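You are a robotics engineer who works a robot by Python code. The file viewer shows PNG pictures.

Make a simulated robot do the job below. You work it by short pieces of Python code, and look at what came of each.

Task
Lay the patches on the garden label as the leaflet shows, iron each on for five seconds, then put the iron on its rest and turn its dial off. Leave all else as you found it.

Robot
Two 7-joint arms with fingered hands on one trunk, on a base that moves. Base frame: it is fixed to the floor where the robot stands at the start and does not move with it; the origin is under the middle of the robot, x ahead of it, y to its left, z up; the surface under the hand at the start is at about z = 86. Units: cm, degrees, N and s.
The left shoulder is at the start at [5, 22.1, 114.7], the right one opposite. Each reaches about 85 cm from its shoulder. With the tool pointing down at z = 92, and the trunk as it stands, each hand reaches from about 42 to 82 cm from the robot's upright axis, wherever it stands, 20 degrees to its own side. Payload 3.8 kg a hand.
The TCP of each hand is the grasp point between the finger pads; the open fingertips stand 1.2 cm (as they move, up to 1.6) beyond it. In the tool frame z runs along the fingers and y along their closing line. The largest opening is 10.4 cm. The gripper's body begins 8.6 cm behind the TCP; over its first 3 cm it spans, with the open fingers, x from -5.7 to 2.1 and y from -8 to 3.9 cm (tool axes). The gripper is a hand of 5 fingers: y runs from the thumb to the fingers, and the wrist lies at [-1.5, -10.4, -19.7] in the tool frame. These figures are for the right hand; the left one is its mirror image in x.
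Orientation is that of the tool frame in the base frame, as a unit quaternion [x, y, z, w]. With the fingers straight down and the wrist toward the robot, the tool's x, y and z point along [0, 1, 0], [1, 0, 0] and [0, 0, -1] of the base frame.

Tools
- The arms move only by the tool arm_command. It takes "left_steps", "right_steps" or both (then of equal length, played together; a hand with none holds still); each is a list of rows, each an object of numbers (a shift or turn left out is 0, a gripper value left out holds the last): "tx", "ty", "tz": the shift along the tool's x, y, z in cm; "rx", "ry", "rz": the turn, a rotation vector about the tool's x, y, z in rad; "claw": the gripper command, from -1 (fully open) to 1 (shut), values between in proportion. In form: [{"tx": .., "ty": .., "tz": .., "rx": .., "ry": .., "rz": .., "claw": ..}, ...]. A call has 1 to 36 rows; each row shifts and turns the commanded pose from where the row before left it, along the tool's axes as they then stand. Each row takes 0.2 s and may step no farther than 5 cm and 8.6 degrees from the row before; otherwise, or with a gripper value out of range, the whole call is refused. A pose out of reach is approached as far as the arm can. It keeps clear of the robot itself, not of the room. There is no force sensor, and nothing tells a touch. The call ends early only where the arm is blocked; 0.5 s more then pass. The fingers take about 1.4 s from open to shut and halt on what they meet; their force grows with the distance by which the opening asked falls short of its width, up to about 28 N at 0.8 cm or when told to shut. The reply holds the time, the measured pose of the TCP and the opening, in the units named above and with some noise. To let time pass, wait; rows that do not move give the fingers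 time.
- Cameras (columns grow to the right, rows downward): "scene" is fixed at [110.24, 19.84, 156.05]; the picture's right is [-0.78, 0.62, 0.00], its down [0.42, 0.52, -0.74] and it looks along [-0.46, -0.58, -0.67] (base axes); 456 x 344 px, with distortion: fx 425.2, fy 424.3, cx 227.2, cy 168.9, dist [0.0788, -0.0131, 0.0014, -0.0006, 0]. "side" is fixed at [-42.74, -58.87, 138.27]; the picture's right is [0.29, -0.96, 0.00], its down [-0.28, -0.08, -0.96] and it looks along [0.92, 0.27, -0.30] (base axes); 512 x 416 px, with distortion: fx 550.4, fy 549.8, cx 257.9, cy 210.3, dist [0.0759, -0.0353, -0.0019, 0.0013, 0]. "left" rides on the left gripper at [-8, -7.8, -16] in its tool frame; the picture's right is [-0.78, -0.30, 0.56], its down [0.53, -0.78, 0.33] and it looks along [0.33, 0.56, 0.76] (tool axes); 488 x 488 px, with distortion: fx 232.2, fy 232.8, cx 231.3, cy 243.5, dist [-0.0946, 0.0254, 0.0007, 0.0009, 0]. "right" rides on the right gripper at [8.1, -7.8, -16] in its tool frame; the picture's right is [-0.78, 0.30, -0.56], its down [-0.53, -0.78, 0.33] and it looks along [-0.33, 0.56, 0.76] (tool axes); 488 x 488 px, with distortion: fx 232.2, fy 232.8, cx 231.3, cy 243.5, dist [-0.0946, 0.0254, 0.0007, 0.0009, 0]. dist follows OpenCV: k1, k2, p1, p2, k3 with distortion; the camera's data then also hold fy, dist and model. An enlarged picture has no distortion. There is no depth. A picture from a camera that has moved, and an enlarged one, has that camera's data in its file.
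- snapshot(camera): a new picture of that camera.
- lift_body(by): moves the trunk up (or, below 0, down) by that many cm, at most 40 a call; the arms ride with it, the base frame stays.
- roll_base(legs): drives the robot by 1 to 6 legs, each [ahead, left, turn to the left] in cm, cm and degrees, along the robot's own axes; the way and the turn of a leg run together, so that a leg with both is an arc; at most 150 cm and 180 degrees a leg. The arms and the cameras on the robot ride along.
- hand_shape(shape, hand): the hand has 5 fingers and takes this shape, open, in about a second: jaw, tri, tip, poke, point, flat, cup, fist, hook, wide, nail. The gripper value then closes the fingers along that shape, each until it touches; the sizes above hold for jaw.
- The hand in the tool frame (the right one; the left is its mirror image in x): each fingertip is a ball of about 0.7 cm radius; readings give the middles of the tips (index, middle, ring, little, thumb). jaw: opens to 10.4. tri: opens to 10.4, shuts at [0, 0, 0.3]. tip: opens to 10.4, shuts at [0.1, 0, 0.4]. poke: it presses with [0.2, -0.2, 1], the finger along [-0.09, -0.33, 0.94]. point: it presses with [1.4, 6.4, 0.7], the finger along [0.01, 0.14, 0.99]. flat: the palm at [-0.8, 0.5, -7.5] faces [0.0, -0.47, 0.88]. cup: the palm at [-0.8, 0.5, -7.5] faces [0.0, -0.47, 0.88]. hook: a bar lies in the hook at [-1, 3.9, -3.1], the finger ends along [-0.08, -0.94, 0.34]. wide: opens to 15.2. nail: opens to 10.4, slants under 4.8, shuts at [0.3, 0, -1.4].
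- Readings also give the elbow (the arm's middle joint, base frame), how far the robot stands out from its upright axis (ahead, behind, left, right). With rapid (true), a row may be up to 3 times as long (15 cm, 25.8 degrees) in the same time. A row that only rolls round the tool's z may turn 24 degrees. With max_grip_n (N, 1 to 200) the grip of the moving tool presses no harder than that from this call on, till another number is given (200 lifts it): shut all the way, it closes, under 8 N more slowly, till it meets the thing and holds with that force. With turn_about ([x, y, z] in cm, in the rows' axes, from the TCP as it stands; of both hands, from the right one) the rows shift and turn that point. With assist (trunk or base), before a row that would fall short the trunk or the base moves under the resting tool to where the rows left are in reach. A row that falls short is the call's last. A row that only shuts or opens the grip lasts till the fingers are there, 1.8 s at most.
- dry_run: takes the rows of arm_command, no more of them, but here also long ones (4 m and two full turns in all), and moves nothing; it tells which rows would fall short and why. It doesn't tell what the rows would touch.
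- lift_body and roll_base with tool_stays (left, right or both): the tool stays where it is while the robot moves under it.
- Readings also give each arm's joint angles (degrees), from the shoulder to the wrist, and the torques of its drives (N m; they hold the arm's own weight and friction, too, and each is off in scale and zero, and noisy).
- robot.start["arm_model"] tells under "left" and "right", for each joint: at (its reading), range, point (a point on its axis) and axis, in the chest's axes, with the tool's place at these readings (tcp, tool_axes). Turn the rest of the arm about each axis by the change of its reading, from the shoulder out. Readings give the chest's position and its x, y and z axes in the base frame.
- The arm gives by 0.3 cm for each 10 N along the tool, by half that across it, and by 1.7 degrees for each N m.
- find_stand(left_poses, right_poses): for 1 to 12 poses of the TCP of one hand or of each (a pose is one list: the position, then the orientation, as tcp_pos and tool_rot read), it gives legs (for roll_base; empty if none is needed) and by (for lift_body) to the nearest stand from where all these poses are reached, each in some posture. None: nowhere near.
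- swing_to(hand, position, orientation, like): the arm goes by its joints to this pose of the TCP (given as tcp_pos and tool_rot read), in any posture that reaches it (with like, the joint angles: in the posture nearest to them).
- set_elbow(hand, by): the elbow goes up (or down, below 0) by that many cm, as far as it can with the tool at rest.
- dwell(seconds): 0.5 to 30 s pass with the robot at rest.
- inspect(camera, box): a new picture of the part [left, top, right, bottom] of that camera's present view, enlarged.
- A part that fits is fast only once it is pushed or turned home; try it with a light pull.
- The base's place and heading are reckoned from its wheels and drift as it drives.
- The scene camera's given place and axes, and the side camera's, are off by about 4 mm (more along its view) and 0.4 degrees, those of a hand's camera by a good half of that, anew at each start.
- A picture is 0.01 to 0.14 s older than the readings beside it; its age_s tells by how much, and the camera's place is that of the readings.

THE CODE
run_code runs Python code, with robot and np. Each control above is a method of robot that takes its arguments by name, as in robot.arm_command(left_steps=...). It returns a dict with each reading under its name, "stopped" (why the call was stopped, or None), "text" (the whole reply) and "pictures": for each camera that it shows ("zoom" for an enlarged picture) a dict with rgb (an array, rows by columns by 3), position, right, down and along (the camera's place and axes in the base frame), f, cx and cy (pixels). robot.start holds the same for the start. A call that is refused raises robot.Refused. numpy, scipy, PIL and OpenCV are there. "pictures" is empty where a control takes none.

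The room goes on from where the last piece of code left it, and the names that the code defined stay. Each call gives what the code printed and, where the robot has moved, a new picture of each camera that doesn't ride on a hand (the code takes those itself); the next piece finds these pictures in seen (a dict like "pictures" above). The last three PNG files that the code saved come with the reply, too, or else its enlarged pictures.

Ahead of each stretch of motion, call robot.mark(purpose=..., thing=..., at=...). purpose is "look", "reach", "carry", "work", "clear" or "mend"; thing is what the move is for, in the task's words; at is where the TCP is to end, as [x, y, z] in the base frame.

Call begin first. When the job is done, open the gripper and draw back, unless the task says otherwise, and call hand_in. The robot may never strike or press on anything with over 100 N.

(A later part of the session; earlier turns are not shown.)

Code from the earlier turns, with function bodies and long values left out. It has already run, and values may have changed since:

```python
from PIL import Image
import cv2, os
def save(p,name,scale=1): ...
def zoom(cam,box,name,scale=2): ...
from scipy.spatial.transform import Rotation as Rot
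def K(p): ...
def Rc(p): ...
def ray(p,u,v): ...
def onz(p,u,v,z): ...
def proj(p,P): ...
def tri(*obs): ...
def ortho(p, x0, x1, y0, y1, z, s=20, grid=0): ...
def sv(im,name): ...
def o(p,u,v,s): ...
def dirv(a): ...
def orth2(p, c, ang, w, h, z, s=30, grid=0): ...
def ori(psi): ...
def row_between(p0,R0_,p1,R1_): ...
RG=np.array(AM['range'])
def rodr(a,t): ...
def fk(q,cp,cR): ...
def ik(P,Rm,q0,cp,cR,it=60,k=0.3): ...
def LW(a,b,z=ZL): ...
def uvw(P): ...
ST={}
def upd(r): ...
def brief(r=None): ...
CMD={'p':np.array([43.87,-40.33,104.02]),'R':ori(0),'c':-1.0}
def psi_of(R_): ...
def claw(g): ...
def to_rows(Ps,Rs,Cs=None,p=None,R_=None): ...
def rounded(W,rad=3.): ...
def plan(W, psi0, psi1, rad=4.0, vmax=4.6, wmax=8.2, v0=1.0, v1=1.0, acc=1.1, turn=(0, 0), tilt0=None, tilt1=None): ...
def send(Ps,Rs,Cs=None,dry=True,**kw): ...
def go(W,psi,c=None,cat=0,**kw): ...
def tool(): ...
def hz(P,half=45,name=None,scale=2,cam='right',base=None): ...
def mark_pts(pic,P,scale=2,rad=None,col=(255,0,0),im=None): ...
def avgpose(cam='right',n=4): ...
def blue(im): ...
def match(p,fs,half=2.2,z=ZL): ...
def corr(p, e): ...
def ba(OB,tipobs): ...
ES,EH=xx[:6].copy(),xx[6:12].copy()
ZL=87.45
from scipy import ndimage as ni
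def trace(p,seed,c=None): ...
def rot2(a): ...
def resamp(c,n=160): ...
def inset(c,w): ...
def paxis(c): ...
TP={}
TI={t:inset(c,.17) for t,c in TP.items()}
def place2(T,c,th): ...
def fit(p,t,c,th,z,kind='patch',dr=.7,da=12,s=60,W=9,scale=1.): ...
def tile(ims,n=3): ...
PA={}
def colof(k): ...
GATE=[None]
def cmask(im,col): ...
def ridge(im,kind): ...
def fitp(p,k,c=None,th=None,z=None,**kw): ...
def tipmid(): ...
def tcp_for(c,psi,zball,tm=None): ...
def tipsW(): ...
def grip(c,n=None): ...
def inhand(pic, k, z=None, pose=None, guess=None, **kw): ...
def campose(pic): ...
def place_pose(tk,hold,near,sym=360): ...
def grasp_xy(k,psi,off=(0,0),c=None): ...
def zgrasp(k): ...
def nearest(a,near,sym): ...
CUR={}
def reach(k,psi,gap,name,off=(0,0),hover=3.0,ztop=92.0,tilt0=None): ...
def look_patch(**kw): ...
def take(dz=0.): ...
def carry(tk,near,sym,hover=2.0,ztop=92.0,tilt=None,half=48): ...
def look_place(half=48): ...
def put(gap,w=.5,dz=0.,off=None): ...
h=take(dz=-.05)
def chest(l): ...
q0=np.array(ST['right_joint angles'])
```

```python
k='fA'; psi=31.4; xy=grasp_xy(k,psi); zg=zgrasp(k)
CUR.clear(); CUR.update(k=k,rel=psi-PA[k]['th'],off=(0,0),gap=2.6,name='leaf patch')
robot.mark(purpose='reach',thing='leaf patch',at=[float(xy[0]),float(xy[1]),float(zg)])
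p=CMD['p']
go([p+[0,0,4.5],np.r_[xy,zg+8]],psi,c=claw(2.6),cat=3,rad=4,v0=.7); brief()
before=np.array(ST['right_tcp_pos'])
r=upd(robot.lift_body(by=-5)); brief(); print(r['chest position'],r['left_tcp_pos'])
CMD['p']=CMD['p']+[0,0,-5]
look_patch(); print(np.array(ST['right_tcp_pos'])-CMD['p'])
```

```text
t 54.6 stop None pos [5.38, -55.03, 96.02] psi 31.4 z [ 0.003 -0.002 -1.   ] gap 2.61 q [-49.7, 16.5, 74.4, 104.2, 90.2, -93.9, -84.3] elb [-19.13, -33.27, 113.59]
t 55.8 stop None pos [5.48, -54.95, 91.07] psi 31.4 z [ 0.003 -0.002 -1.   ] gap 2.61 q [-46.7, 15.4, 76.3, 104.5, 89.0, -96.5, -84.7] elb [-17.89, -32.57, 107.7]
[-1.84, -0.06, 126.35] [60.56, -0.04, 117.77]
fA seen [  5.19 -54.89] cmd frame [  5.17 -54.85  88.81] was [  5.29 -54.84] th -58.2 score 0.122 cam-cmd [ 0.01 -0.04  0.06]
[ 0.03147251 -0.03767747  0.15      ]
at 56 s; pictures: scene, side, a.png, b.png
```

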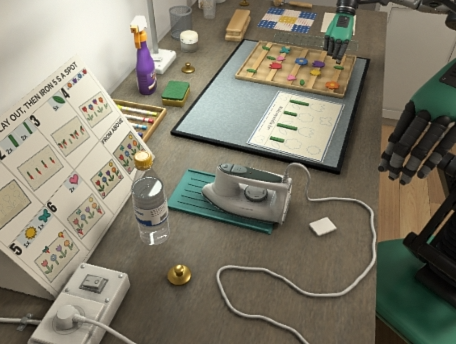

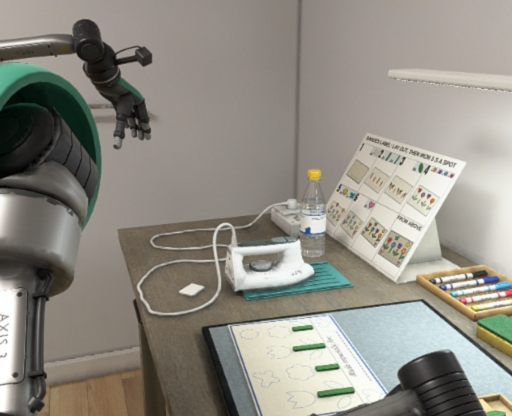

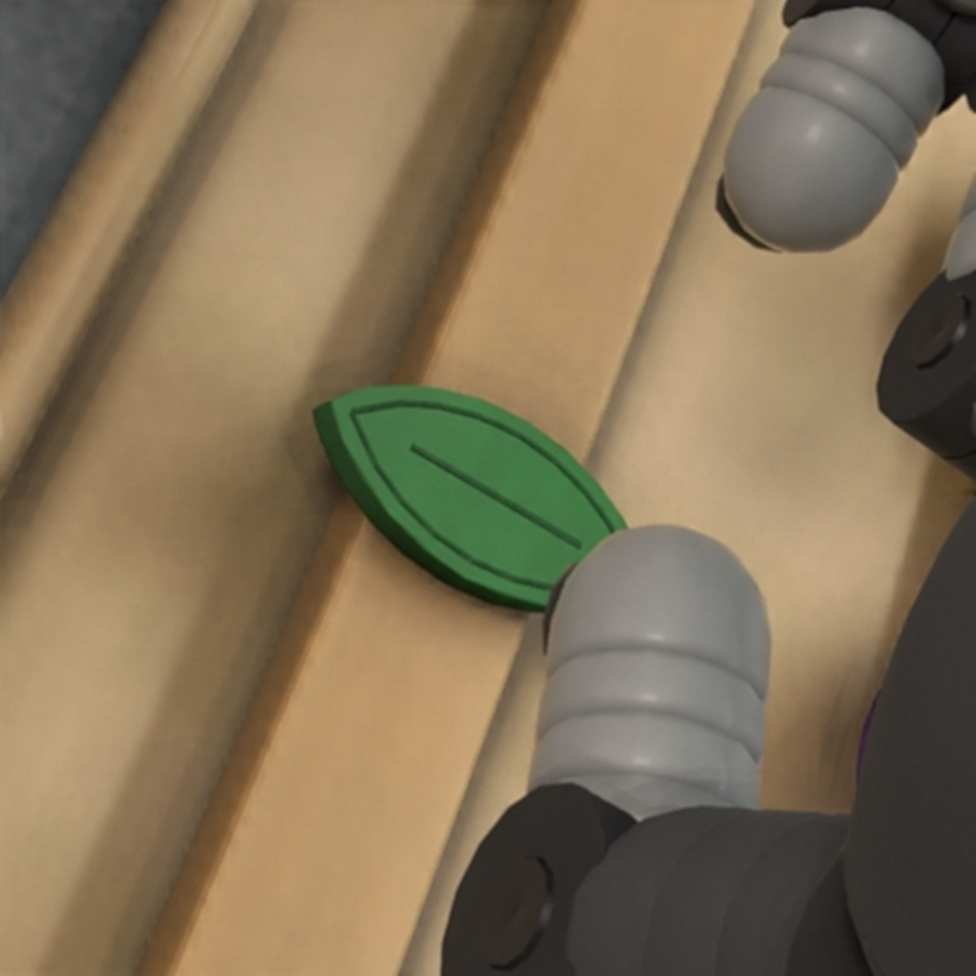

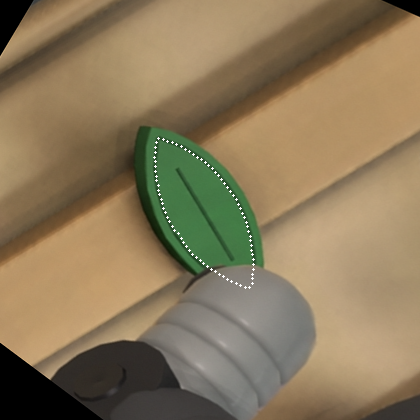

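```python
TM=np.array([0.28,-0.1,0.])
h=take(dz=-.05)
assert .8<ST['right_finger_gap']<1.6 and abs(h['a']+90)<12
carry('f5',-12,180,tilt=[np.radians(9),0,0])
sd=hz(tipsW().mean(0),28,'c.png',cam='side')
```

```text
down [5.46, -55.12, 87.93] [[0.2, 2.01, -1.35], [0.33, -2.09, -1.5]]
gap 1.54 [[0.38, 1.39, -1.39], [0.29, -1.5, -1.53]]
in hand [ 0.34 -0.05 -0.95] a -90.2 score 0.119 expected [ 0.28 -0.09 -0.95] -90.0
t 61.3 stop None pos [47.19, -39.77, 89.06] psi -12.0 z [-0.151  0.029 -0.988] gap 0.93 q [9.1, 30.7, 7.4, 99.7, 25.9, -81.2, 10.1] elb [8.01, -37.56, 101.92]
[[0.32, 1.08, -1.36], [0.33, -1.28, -1.5]]
in hand [ 0.6  -0.18 -0.93] a -90.1 score 0.091 | at grasp [ 0.34 -0.05 -0.95] -90.2
outline [-0.15 -0.08] dth -0.9 score 0.088 cam-cmd [ 0.13 -0.08  0.08] -> off [-0.27  0.  ]
at 61 s; pictures: scene, side, a.png, b.png, c.png
```

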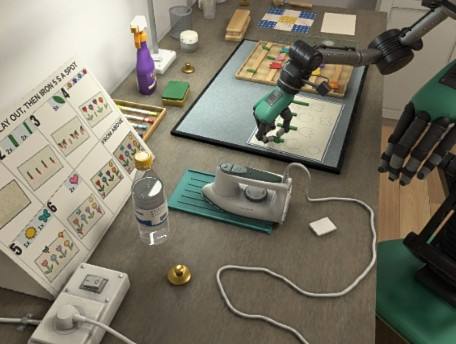

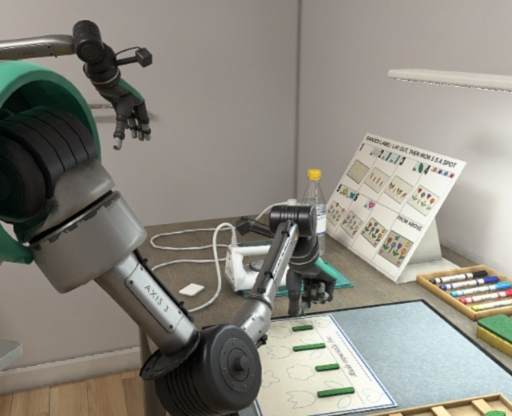

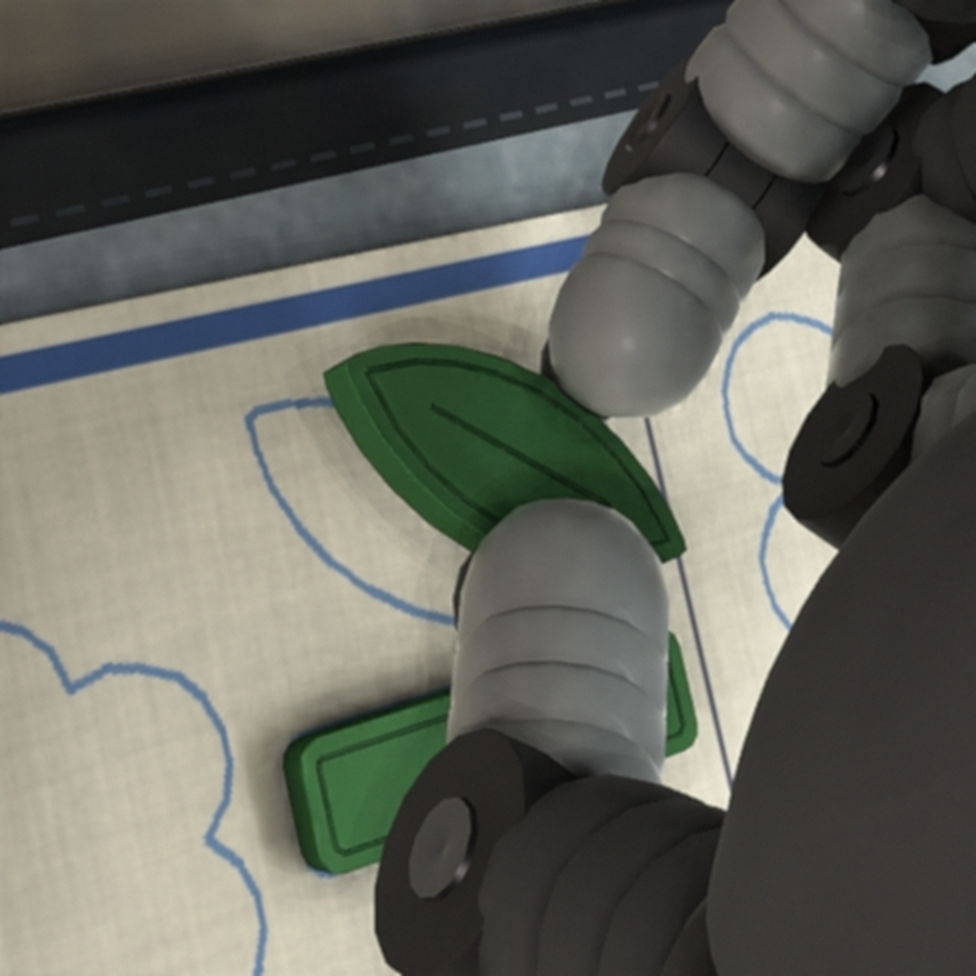

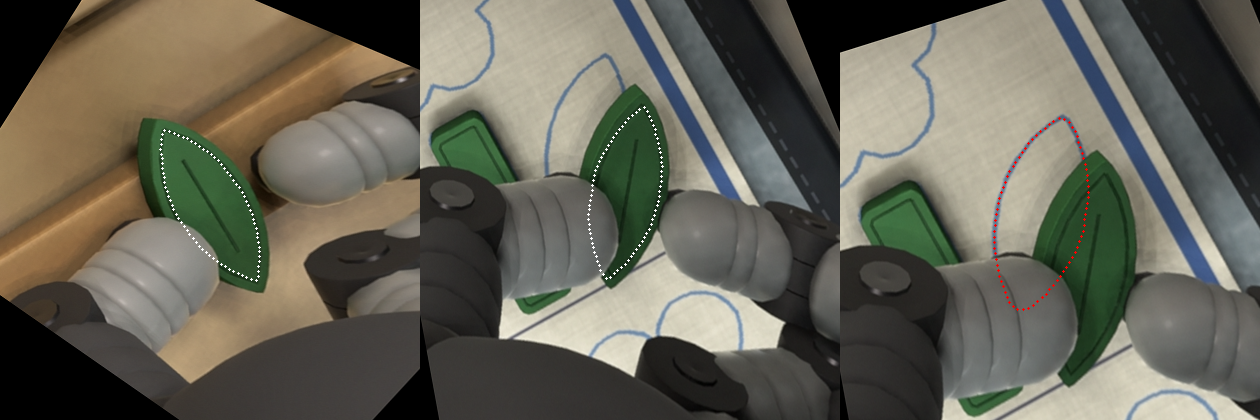

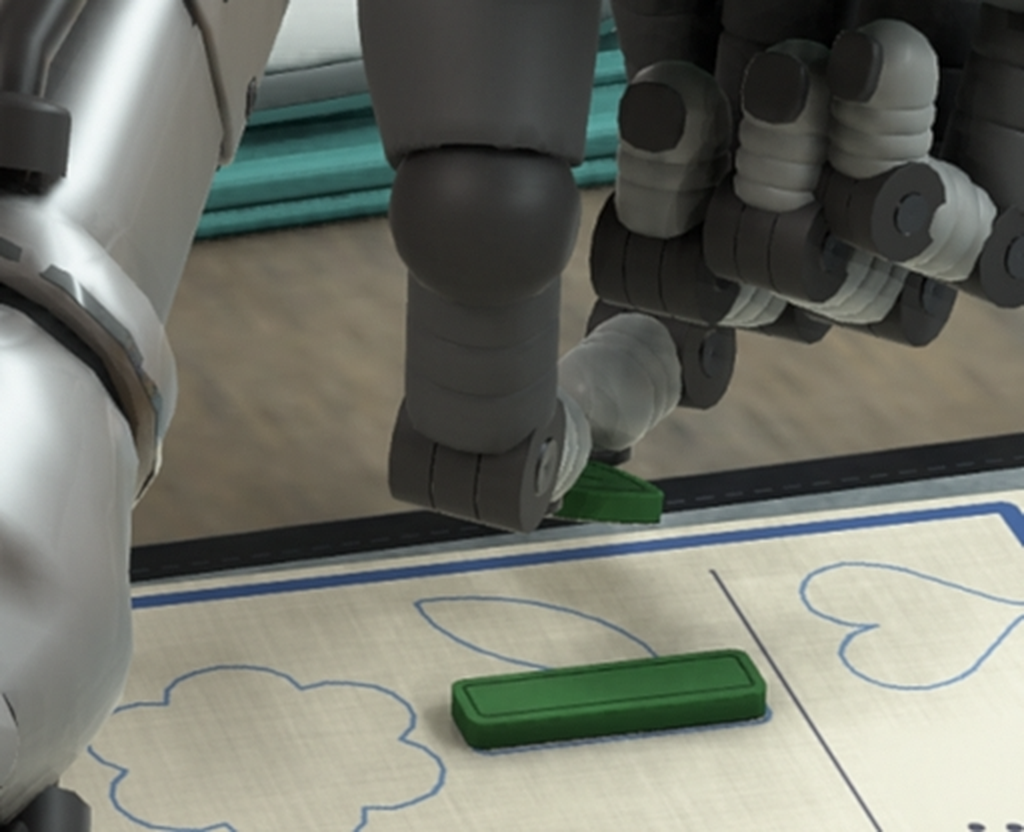

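```python
Hp=corr(CUR['Hp'],EH); p,R_=campose(CUR['Hp'])
X0,e0=tri(o(sd,416,602,2),o(Hp,248,414,2)); print(X0,e0)
Xt=onz(*o(Hp,248,414,2),ZL)
dpx=proj(sd,Xt)[0]-np.array(o(sd,416,602,2)[1:]); print('side pixel offset',dpx)
X1,e1=tri((sd,*(np.array(o(sd,661,492,2)[1:])+dpx)),o(Hp,678,555,2)); print(X1,e1,R_.inv().apply(X1-p))
X2,e2=tri((sd,*(np.array(o(sd,602,473,2)[1:])+dpx)),o(Hp,600,503,2)); print(X2,e2,R_.inv().apply(X2-p))
print(p,tipsW())
```

```text
[ 47.61638467 -37.92686698  87.60781724] [0.21, 0.21]
side pixel offset [-13.59978729   9.65742945]
[ 47.13029104 -40.92233123  89.64715099] [0.06, 0.06] [-1.18052792  0.02093248 -0.66828201]
[ 47.33809766 -40.1128427   89.67066499] [0.08, 0.08] [-0.34550257  0.04971082 -0.69849235]
[ 47.25723947 -39.74366976  88.98735828] [[ 48.50608955 -39.71732095  90.23623689]
 [ 46.24832152 -39.22761017  90.7381999 ]]
at 61 s; pictures: none, as the robot has not moved
```

```python
h,im=inhand(CUR['Hp'],'fA',guess=dict(c=np.array([.47,-.03,-.7]),a=-90),W=7); print(h)
CUR['hold']=CUR['hold2']=h
def grip(c,n=None,wait=0):
    kw={} if n is None else dict(max_grip_n=n)
    r=upd(robot.arm_command(right_steps=[dict(claw=float(c))]+[dict(tx=0.)]*(wait if c<1 else max(wait,3)),**kw)); CMD['c']=c; return r
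put(2.1,w=0,dz=.08,off=[-.2,0])
```

```text
{'c': array([ 0.50387247, -0.04898225, -0.69712159]), 'a': np.float64(-89.21092474518976), 'sc': np.float64(0.09565219283103943)}
down [ 46.93 -39.83  87.26] [47.13, -39.84, 87.32] [[0.32, 1.08, -1.36], [0.33, -1.28, -1.5]]
gap 2.07 [[0.19, 1.79, -1.44], [0.3, -1.78, -1.45]]
LAID fA f5 [-0.   -0.05] dth 2.7 score 0.125 cam-cmd [ 0.24 -0.07  0.1 ]
at 64 s; pictures: scene, side, c.png
```

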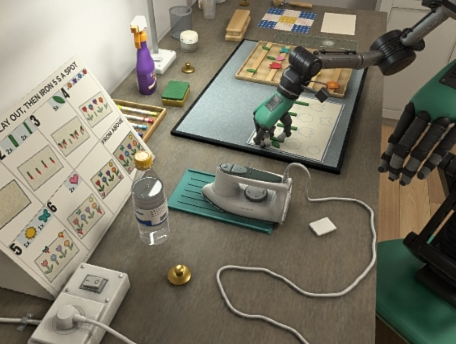

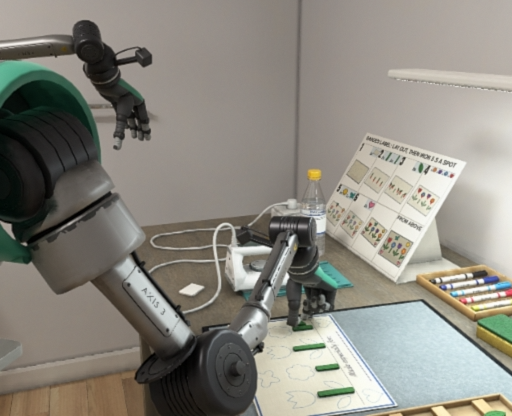

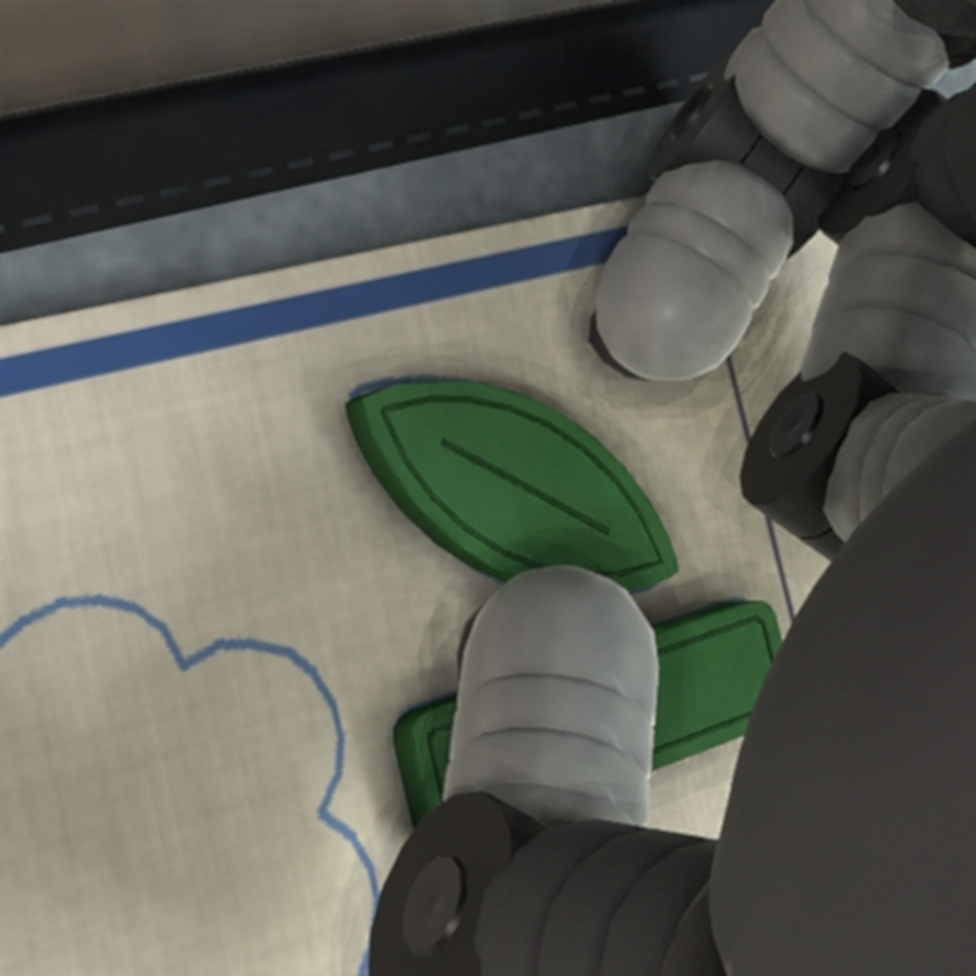

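```python
T9=[np.radians(9),0,0]
reach('fB',31.3,2.5,'leaf patch',tilt0=T9)
```

```text
t 66.4 stop None pos [28.91, -70.86, 90.93] psi 31.3 z [ 0.001 -0.003 -1.   ] gap 2.37 q [7.1, 60.5, 36.2, 38.9, 77.5, -89.4, -91.2] elb [5.67, -48.43, 113.98]
fB seen [ 28.61 -70.67] cmd frame [ 28.52 -70.58  88.69] was [ 28.55 -70.56] th -57.6 score 0.117 cam-cmd [ 0.09 -0.09  0.18]
at 66 s; pictures: scene, side, a.png, b.png
```

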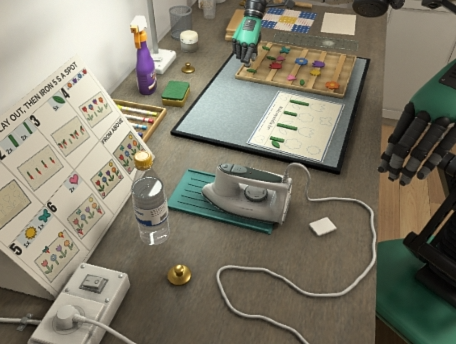

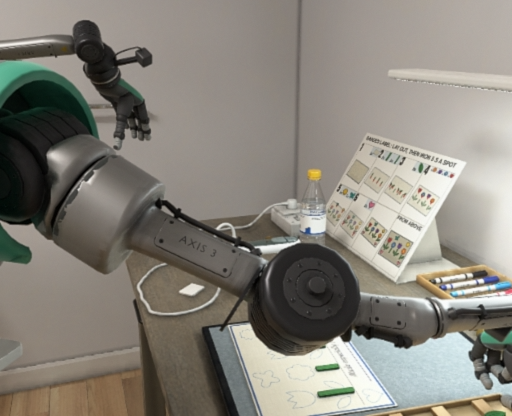

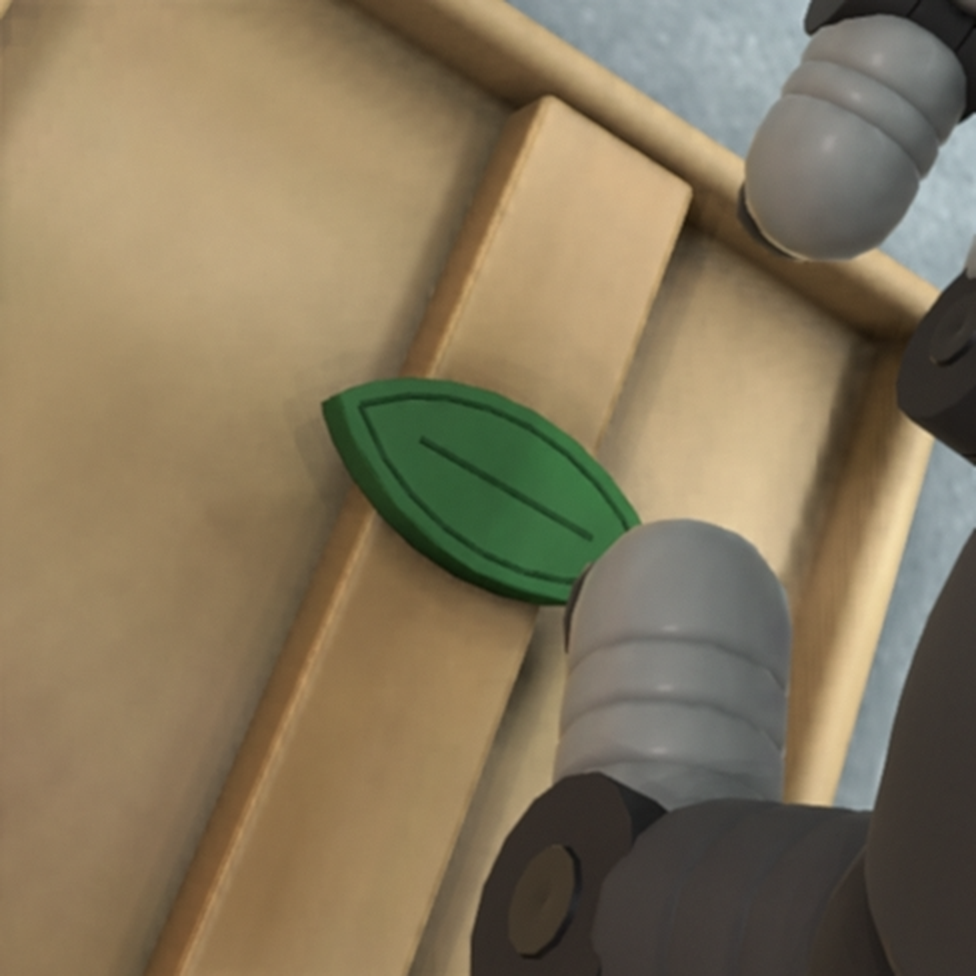

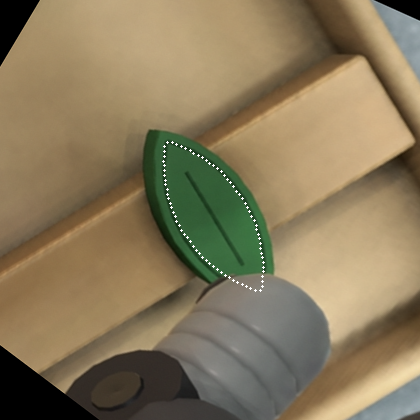

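```python
CMD['p']=CMD['p']+[.08,-.05,.06]; CUR['c']=CUR['c']+[.04,-.03]
h=take(dz=-.05)
assert .8<ST['right_finger_gap']<1.45 and abs(h['a']+90)<12
carry('f4',-12,180,tilt=T9)
```

```text
down [28.83, -70.91, 87.92] [[0.32, 1.86, -1.4], [0.25, -1.97, -1.52]]
gap 0.97 [[0.28, 1.07, -1.4], [0.22, -1.36, -1.45]]
in hand [ 0.47 -0.06 -0.95] a -89.4 score 0.104 expected [ 0.28 -0.1  -0.95] -90.0
t 72.3 stop None pos [41.64, -42.88, 88.82] psi -12.8 z [-0.153  0.036 -0.988] gap 0.74 q [-3.5, 33.0, 17.2, 107.7, 31.3, -80.6, 8.3] elb [2.23, -38.9, 102.2]
[[0.29, 1.01, -1.34], [0.27, -1.36, -1.58]]
in hand [ 0.5  -0.26 -0.92] a -98.3 score 0.078 | at grasp [ 0.47 -0.06 -0.95] -89.4
outline [-0.13 -0.21] dth -0.9 score 0.087 cam-cmd [ 0.05 -0.08  0.03] -> off [-0.18 -0.13]
at 72 s; pictures: scene, side, a.png, b.png
```

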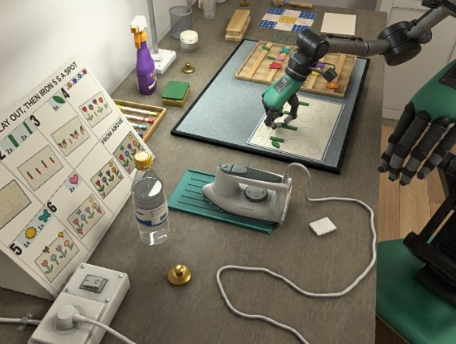

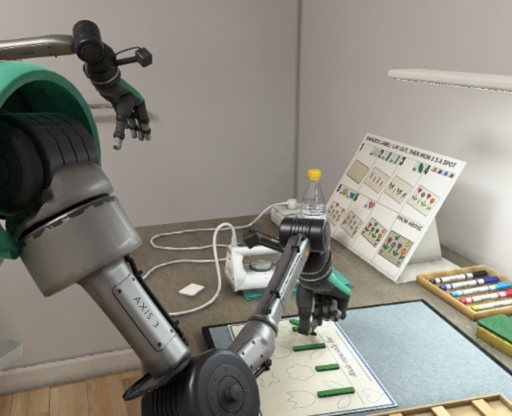

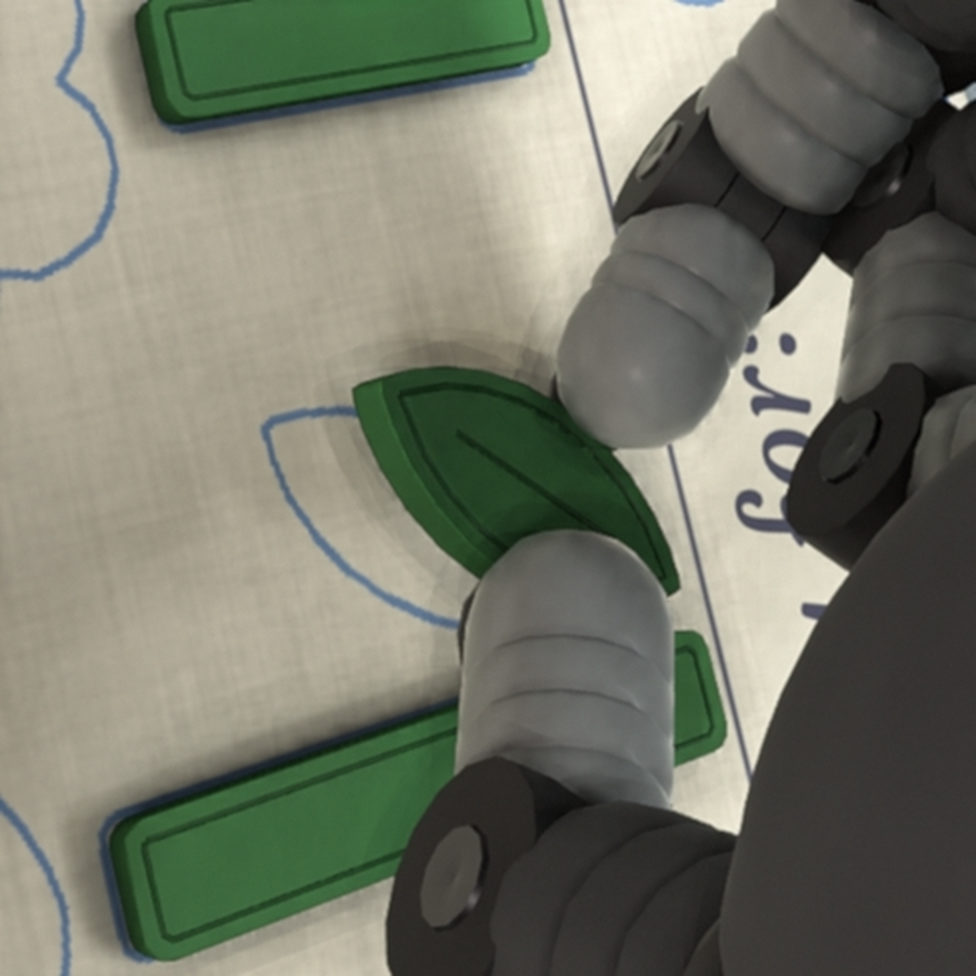

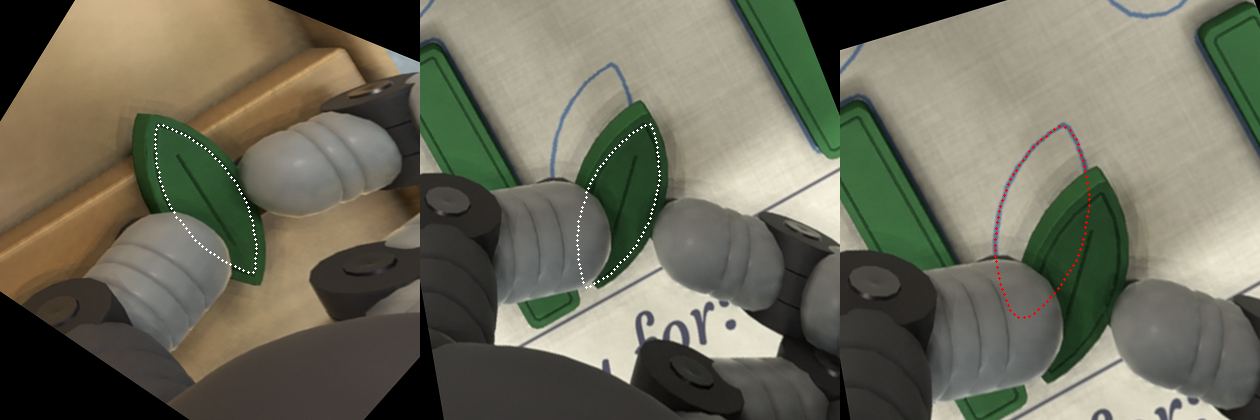

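```python
sd=hz(tipsW().mean(0),28,'c.png',cam='side')
def pose3(H,k,h0):
    # full 3-D fit of the stitched line in one hand picture
    from scipy.optimize import minimize
    Hc=corr(H,EH); p,R_=campose(H); GATE[0]=colof(k); T=TI[PA[k]['t']]
    im=cv2.resize(H['rgb'].astype(np.uint8),None,fx=1.0,fy=1.0); Rg=ridge(im,'patch'); Rg2=cv2.GaussianBlur(Rg,(0,0),3)
    def pts(x):
        # template x right, y up seen from above -> tool axes
        Q=T@rot2(x[3]*30).T; Q=np.c_[-Q[:,0],Q[:,1],np.zeros(len(Q))]
        return p+R_.apply(Rot.from_rotvec([x[4]*.5,x[5]*.5,0]).apply(Q)+x[:3])
    def cost(x,G):
        U=proj(Hc,pts(x)); return -ni.map_coordinates(G,[U[:,1],U[:,0]],order=1).mean()+2e-3*((x[2]-h0['c'][2])/.2)**2
    best=None
    for rx in (-.4,0,.4):
        for ry in (-.4,0,.4):
            x=np.r_[h0['c'],h0['a']/30,rx,ry]
            for G in (Rg2,Rg):
                r=minimize(cost,x,args=(G,),method='Nelder-Mead',options=dict(initial_simplex=np.vstack([x,x+.08*np.eye(6)]),xatol=2e-3,fatol=1e-6)); x=r.x
            if best is None or r.fun<best.fun: best=r
    x=best.x; out=np.array(Image.fromarray(im).resize((976,976),Image.LANCZOS))
    for q in (proj(Hc,pts(x))+.5)*2-.5: cv2.circle(out,(int(round(q[0])),int(round(q[1]))),1,(255,255,255),-1)
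    print('3d',x[:3].round(2),'a %.1f roll %.1f pitch %.1f score %.3f'%(x[3]*30,np.degrees(x[4]*.5),np.degrees(x[5]*.5),-best.fun))
    return dict(c=x[:3],a=x[3]*30,sc=-best.fun),out
h3,im=pose3(CUR['Hp'],'fB',CUR['hold']); sv(im,'a.png')
```

```text
3d [ 0.6  -0.21 -0.94] a -86.3 roll -1.9 pitch 11.3 score 0.102
at 72 s; pictures: c.png, a.png
```

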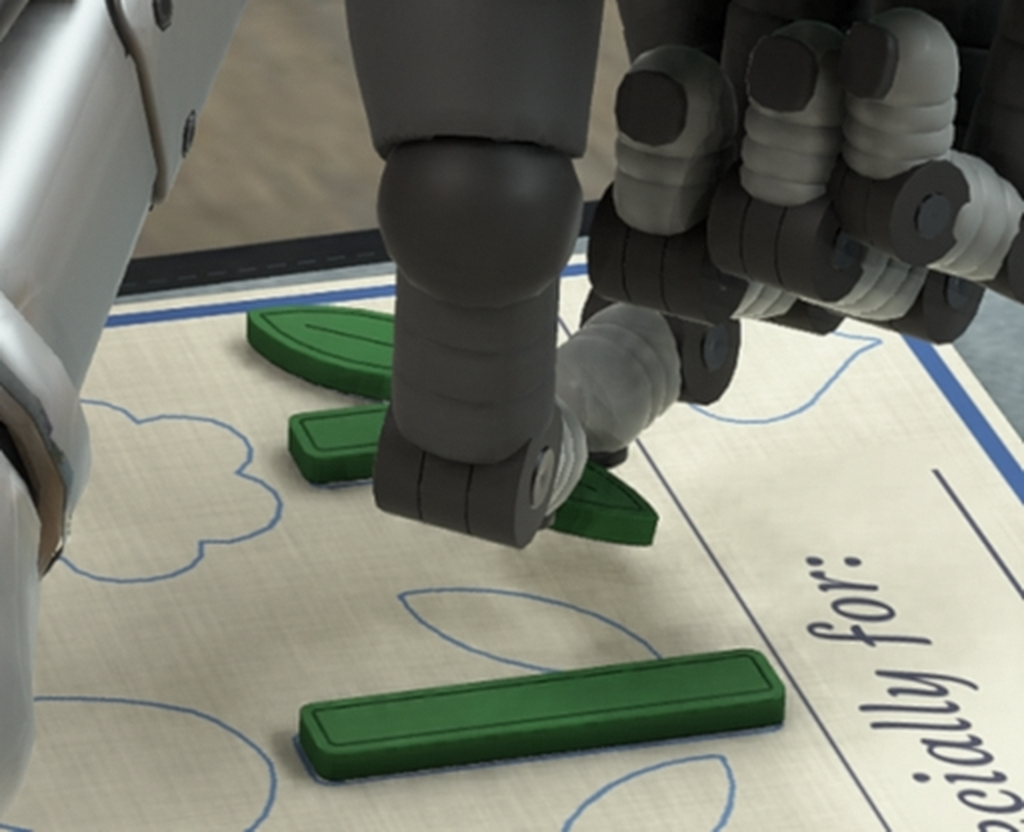

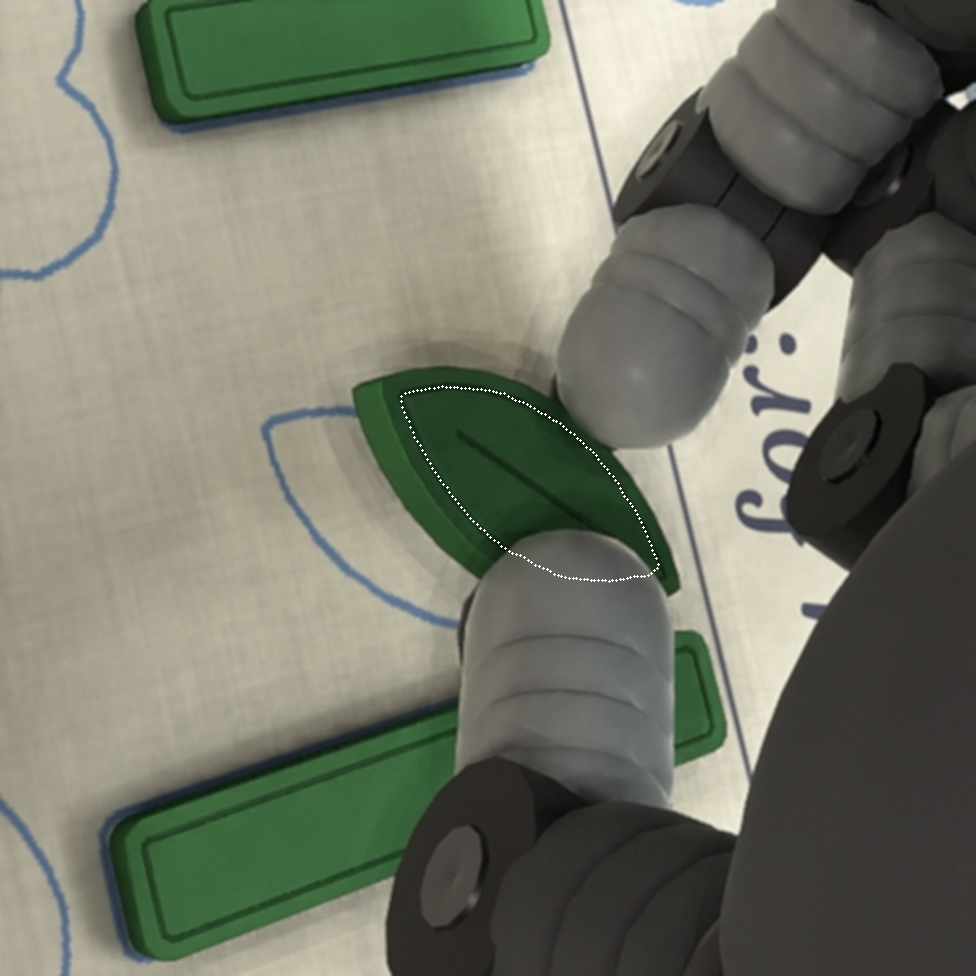

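```python
CUR['hold']=CUR['hold2']=dict(c=np.array([.5,-.15,-.9]),a=-90.)
put(2.1,w=0,dz=.15,off=[-.15,-.08])
tr_s=zoom('scene',[232,32,360,102],'a.png',2.5); trc=corr(tr_s,ES)
im,f=orth2(trc,[15,-63],-58.6,26,36,87.95,30,2); sv(im,'b.png')
```

```text
down [ 41.48 -43.04  87.12] [41.47, -43.06, 87.14] [[0.42, 0.97, -1.39], [0.2, -1.26, -1.38]]
gap 2.37 [[0.22, 1.87, -1.34], [0.11, -1.88, -1.46]]
LAID fB f4 [-0.09  0.01] dth 2.2 score 0.133 cam-cmd [0.06 0.1  0.08]
at 75 s; pictures: scene, side, c.png, a.png, b.png
```

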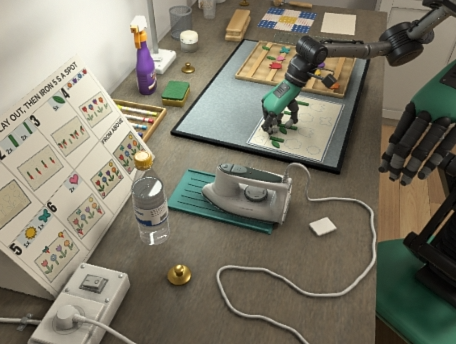

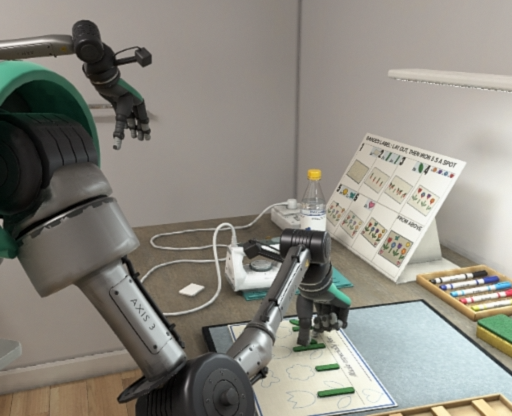

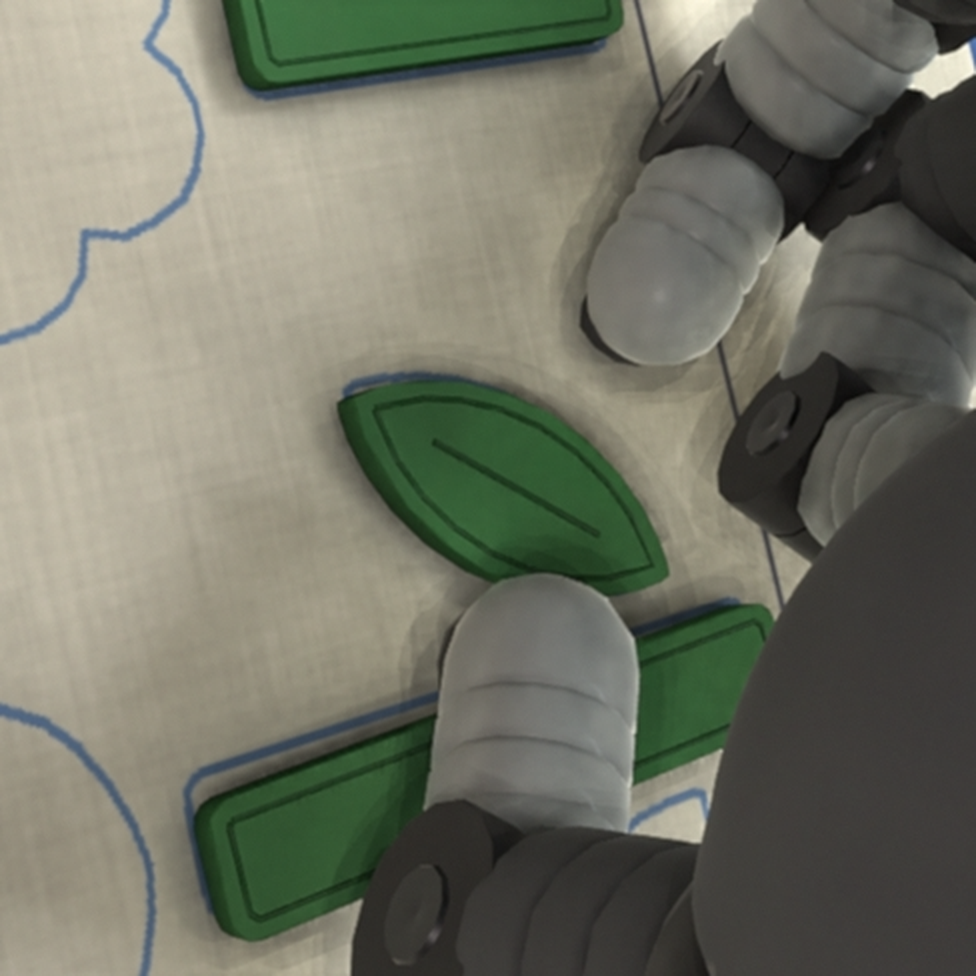

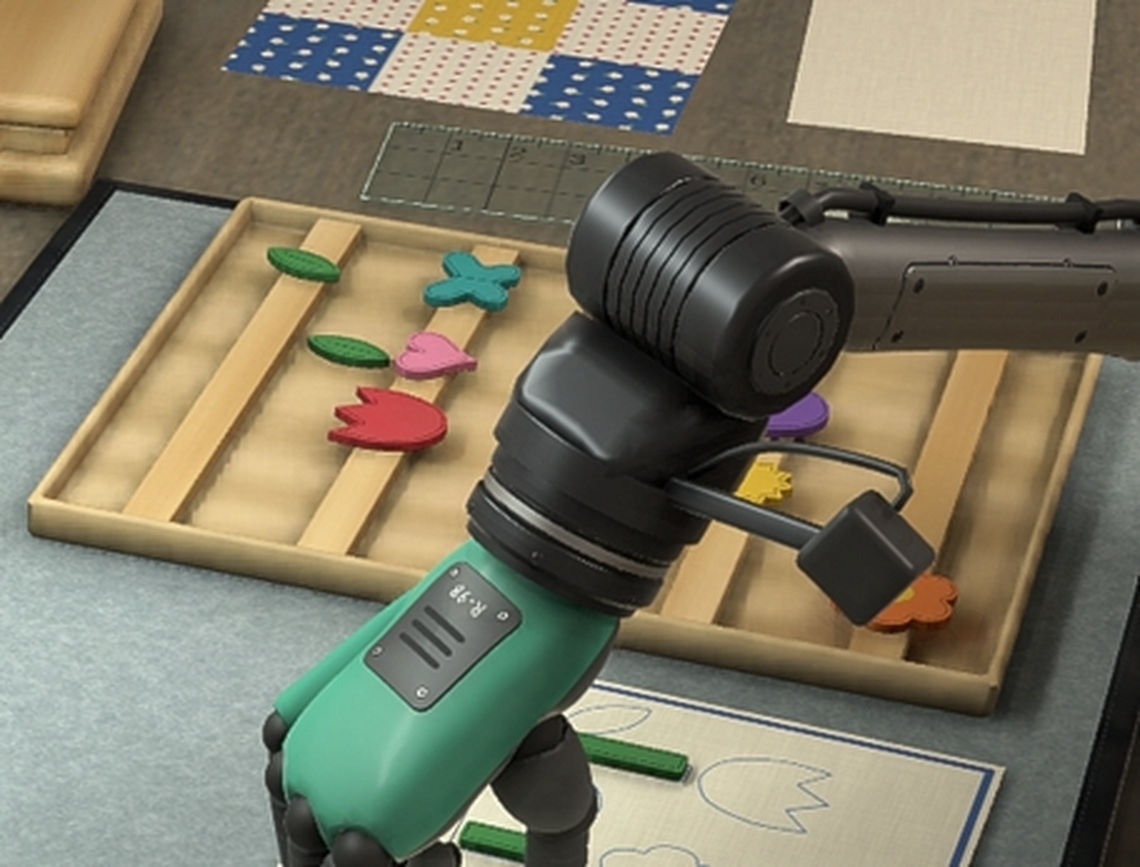

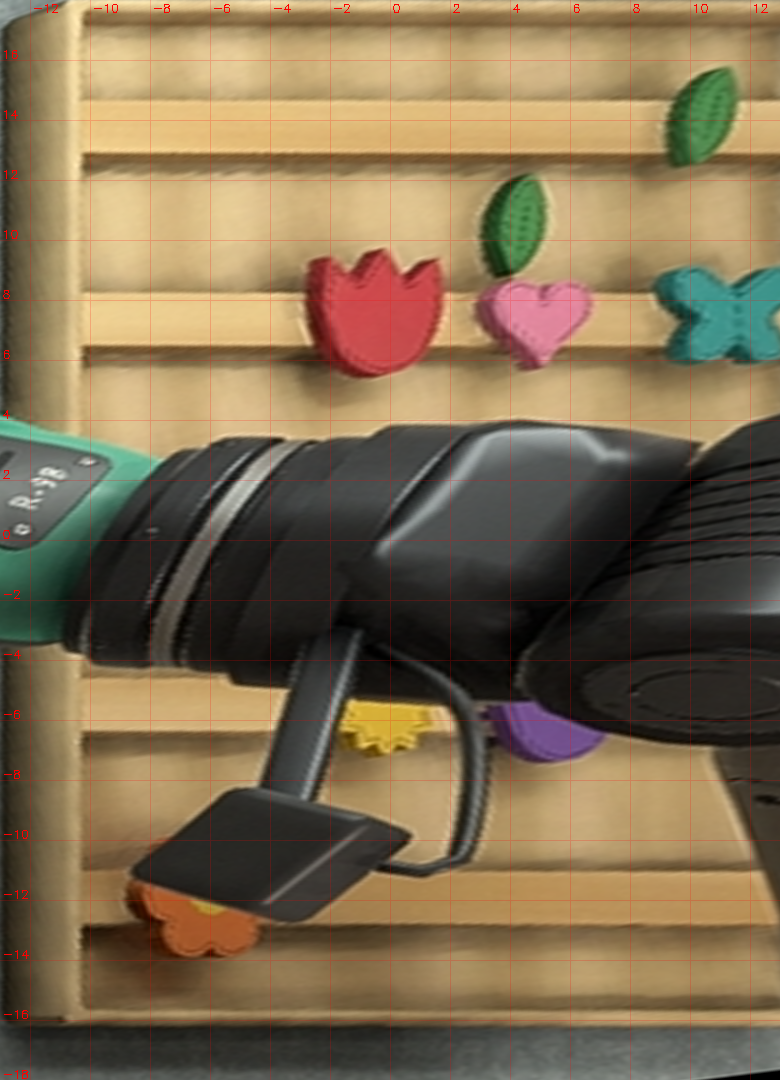

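```python
PA['fE']['z']=87.95
reach('fE',24,2.5,'leaf patch',tilt0=T9,hover=3.2)
H=CUR['H']
lf_s=zoom('scene',[255,45,295,78],'c.png',2)
```

```text
t 78.3 stop None pos [16.92, -74.42, 90.25] psi 23.9 z [ 0.004 -0.001 -1.   ] gap 2.57 q [-15.8, 58.5, 60.2, 39.1, 79.3, -91.4, -95.9] elb [-0.54, -48.54, 113.27]
fE seen [ 16.79 -74.33] cmd frame [ 16.87 -74.35  87.98] was [ 16.82 -74.21] th -67.0 score 0.118 cam-cmd [-0.09  0.03 -0.03]
at 78 s; pictures: scene, side, a.png, b.png, c.png
```

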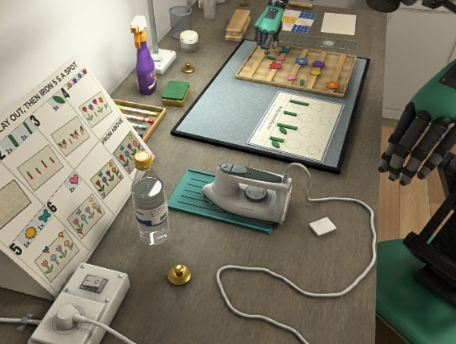

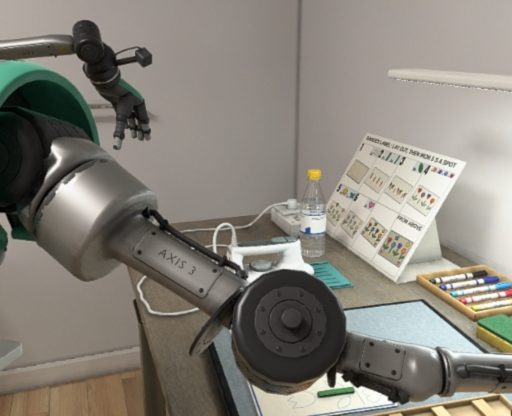

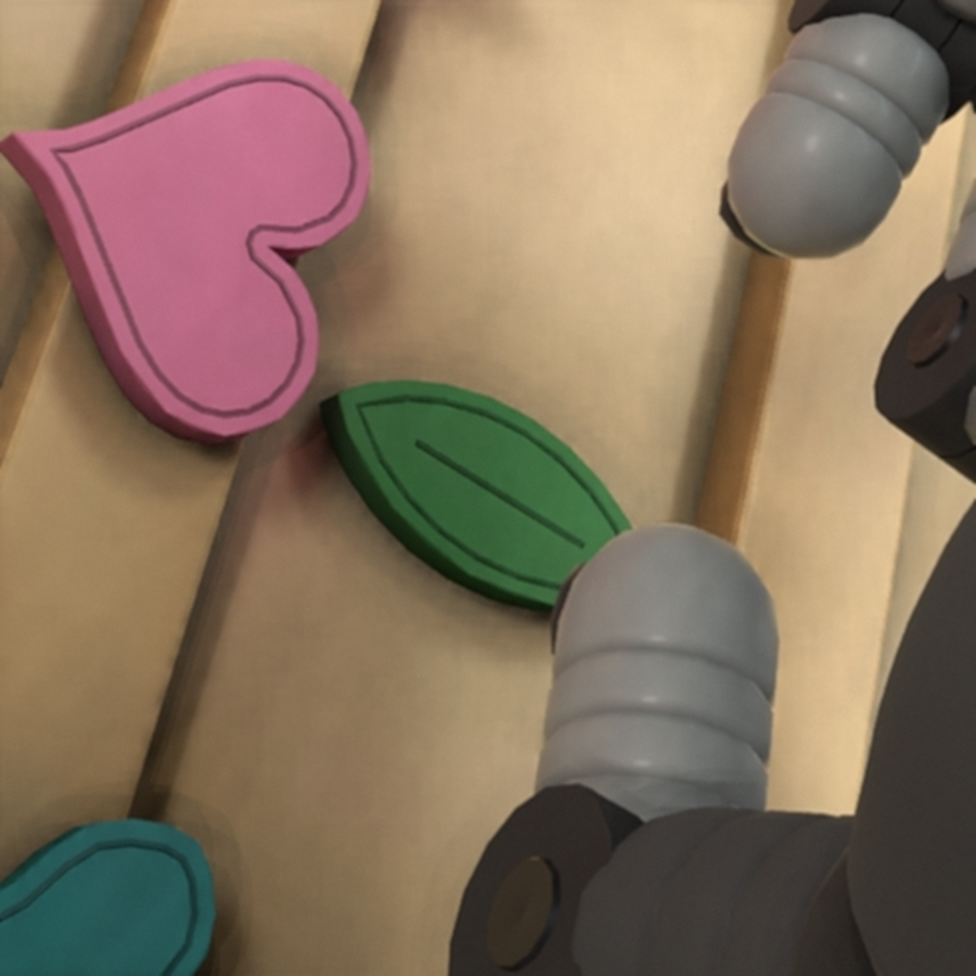

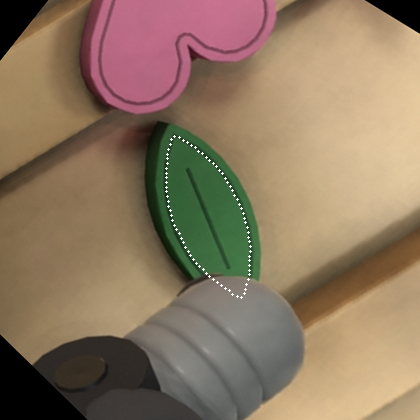

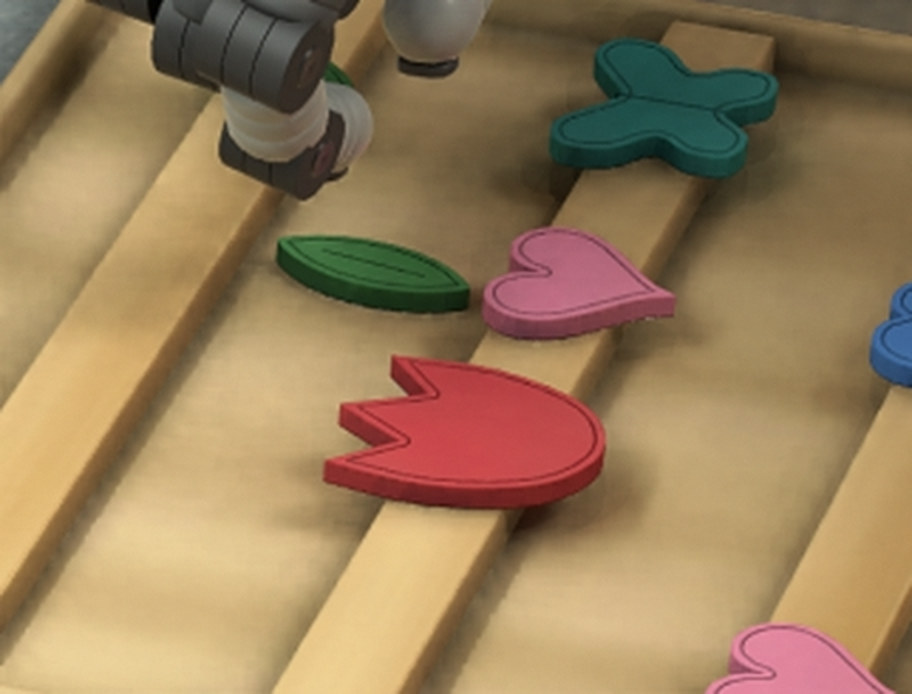

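```python
Hc=corr(H,EH); sc_=corr(lf_s,ES)
for n,a,b in (('vein far',(322,251),(584,546)),('vein near',(424,277),(416,442)),('heart notch',(551,272),(248,243)),('heart tip',(646,293),(55,151))):
    print(n,tri(o(sc_,*a,2),o(Hc,*b,2)))
c,th,sc,im=fitp(Hc,'hB',W=7); print('heart',c,th,sc); PA['hB'].update(c=c,th=th)
lf=place2(TP['leaf'],CUR['c'],CUR['th']); ht=place2(TP['heart'],c,th)
from scipy.spatial.distance import cdist
print('gap in plan',cdist(lf,ht).min())
sv(im,'a.png')
```

```text
vein far (array([ 17.08268337, -75.13616389,  87.97590409]), [0.06, 0.06])
vein near (array([ 16.39683969, -73.47248751,  87.97560101]), [0.05, 0.05])
heart notch (array([ 15.82565435, -71.23693184,  88.7877916 ]), [0.05, 0.05])
heart tip (array([ 15.0502282, -69.8116273,  88.7373665]), [0.01, 0.01])
heart [ 15.71086442 -71.01849399] -58.76495546327843 0.1559082418680191
gap in plan 0.7306494962980492
at 78 s; pictures: a.png
```

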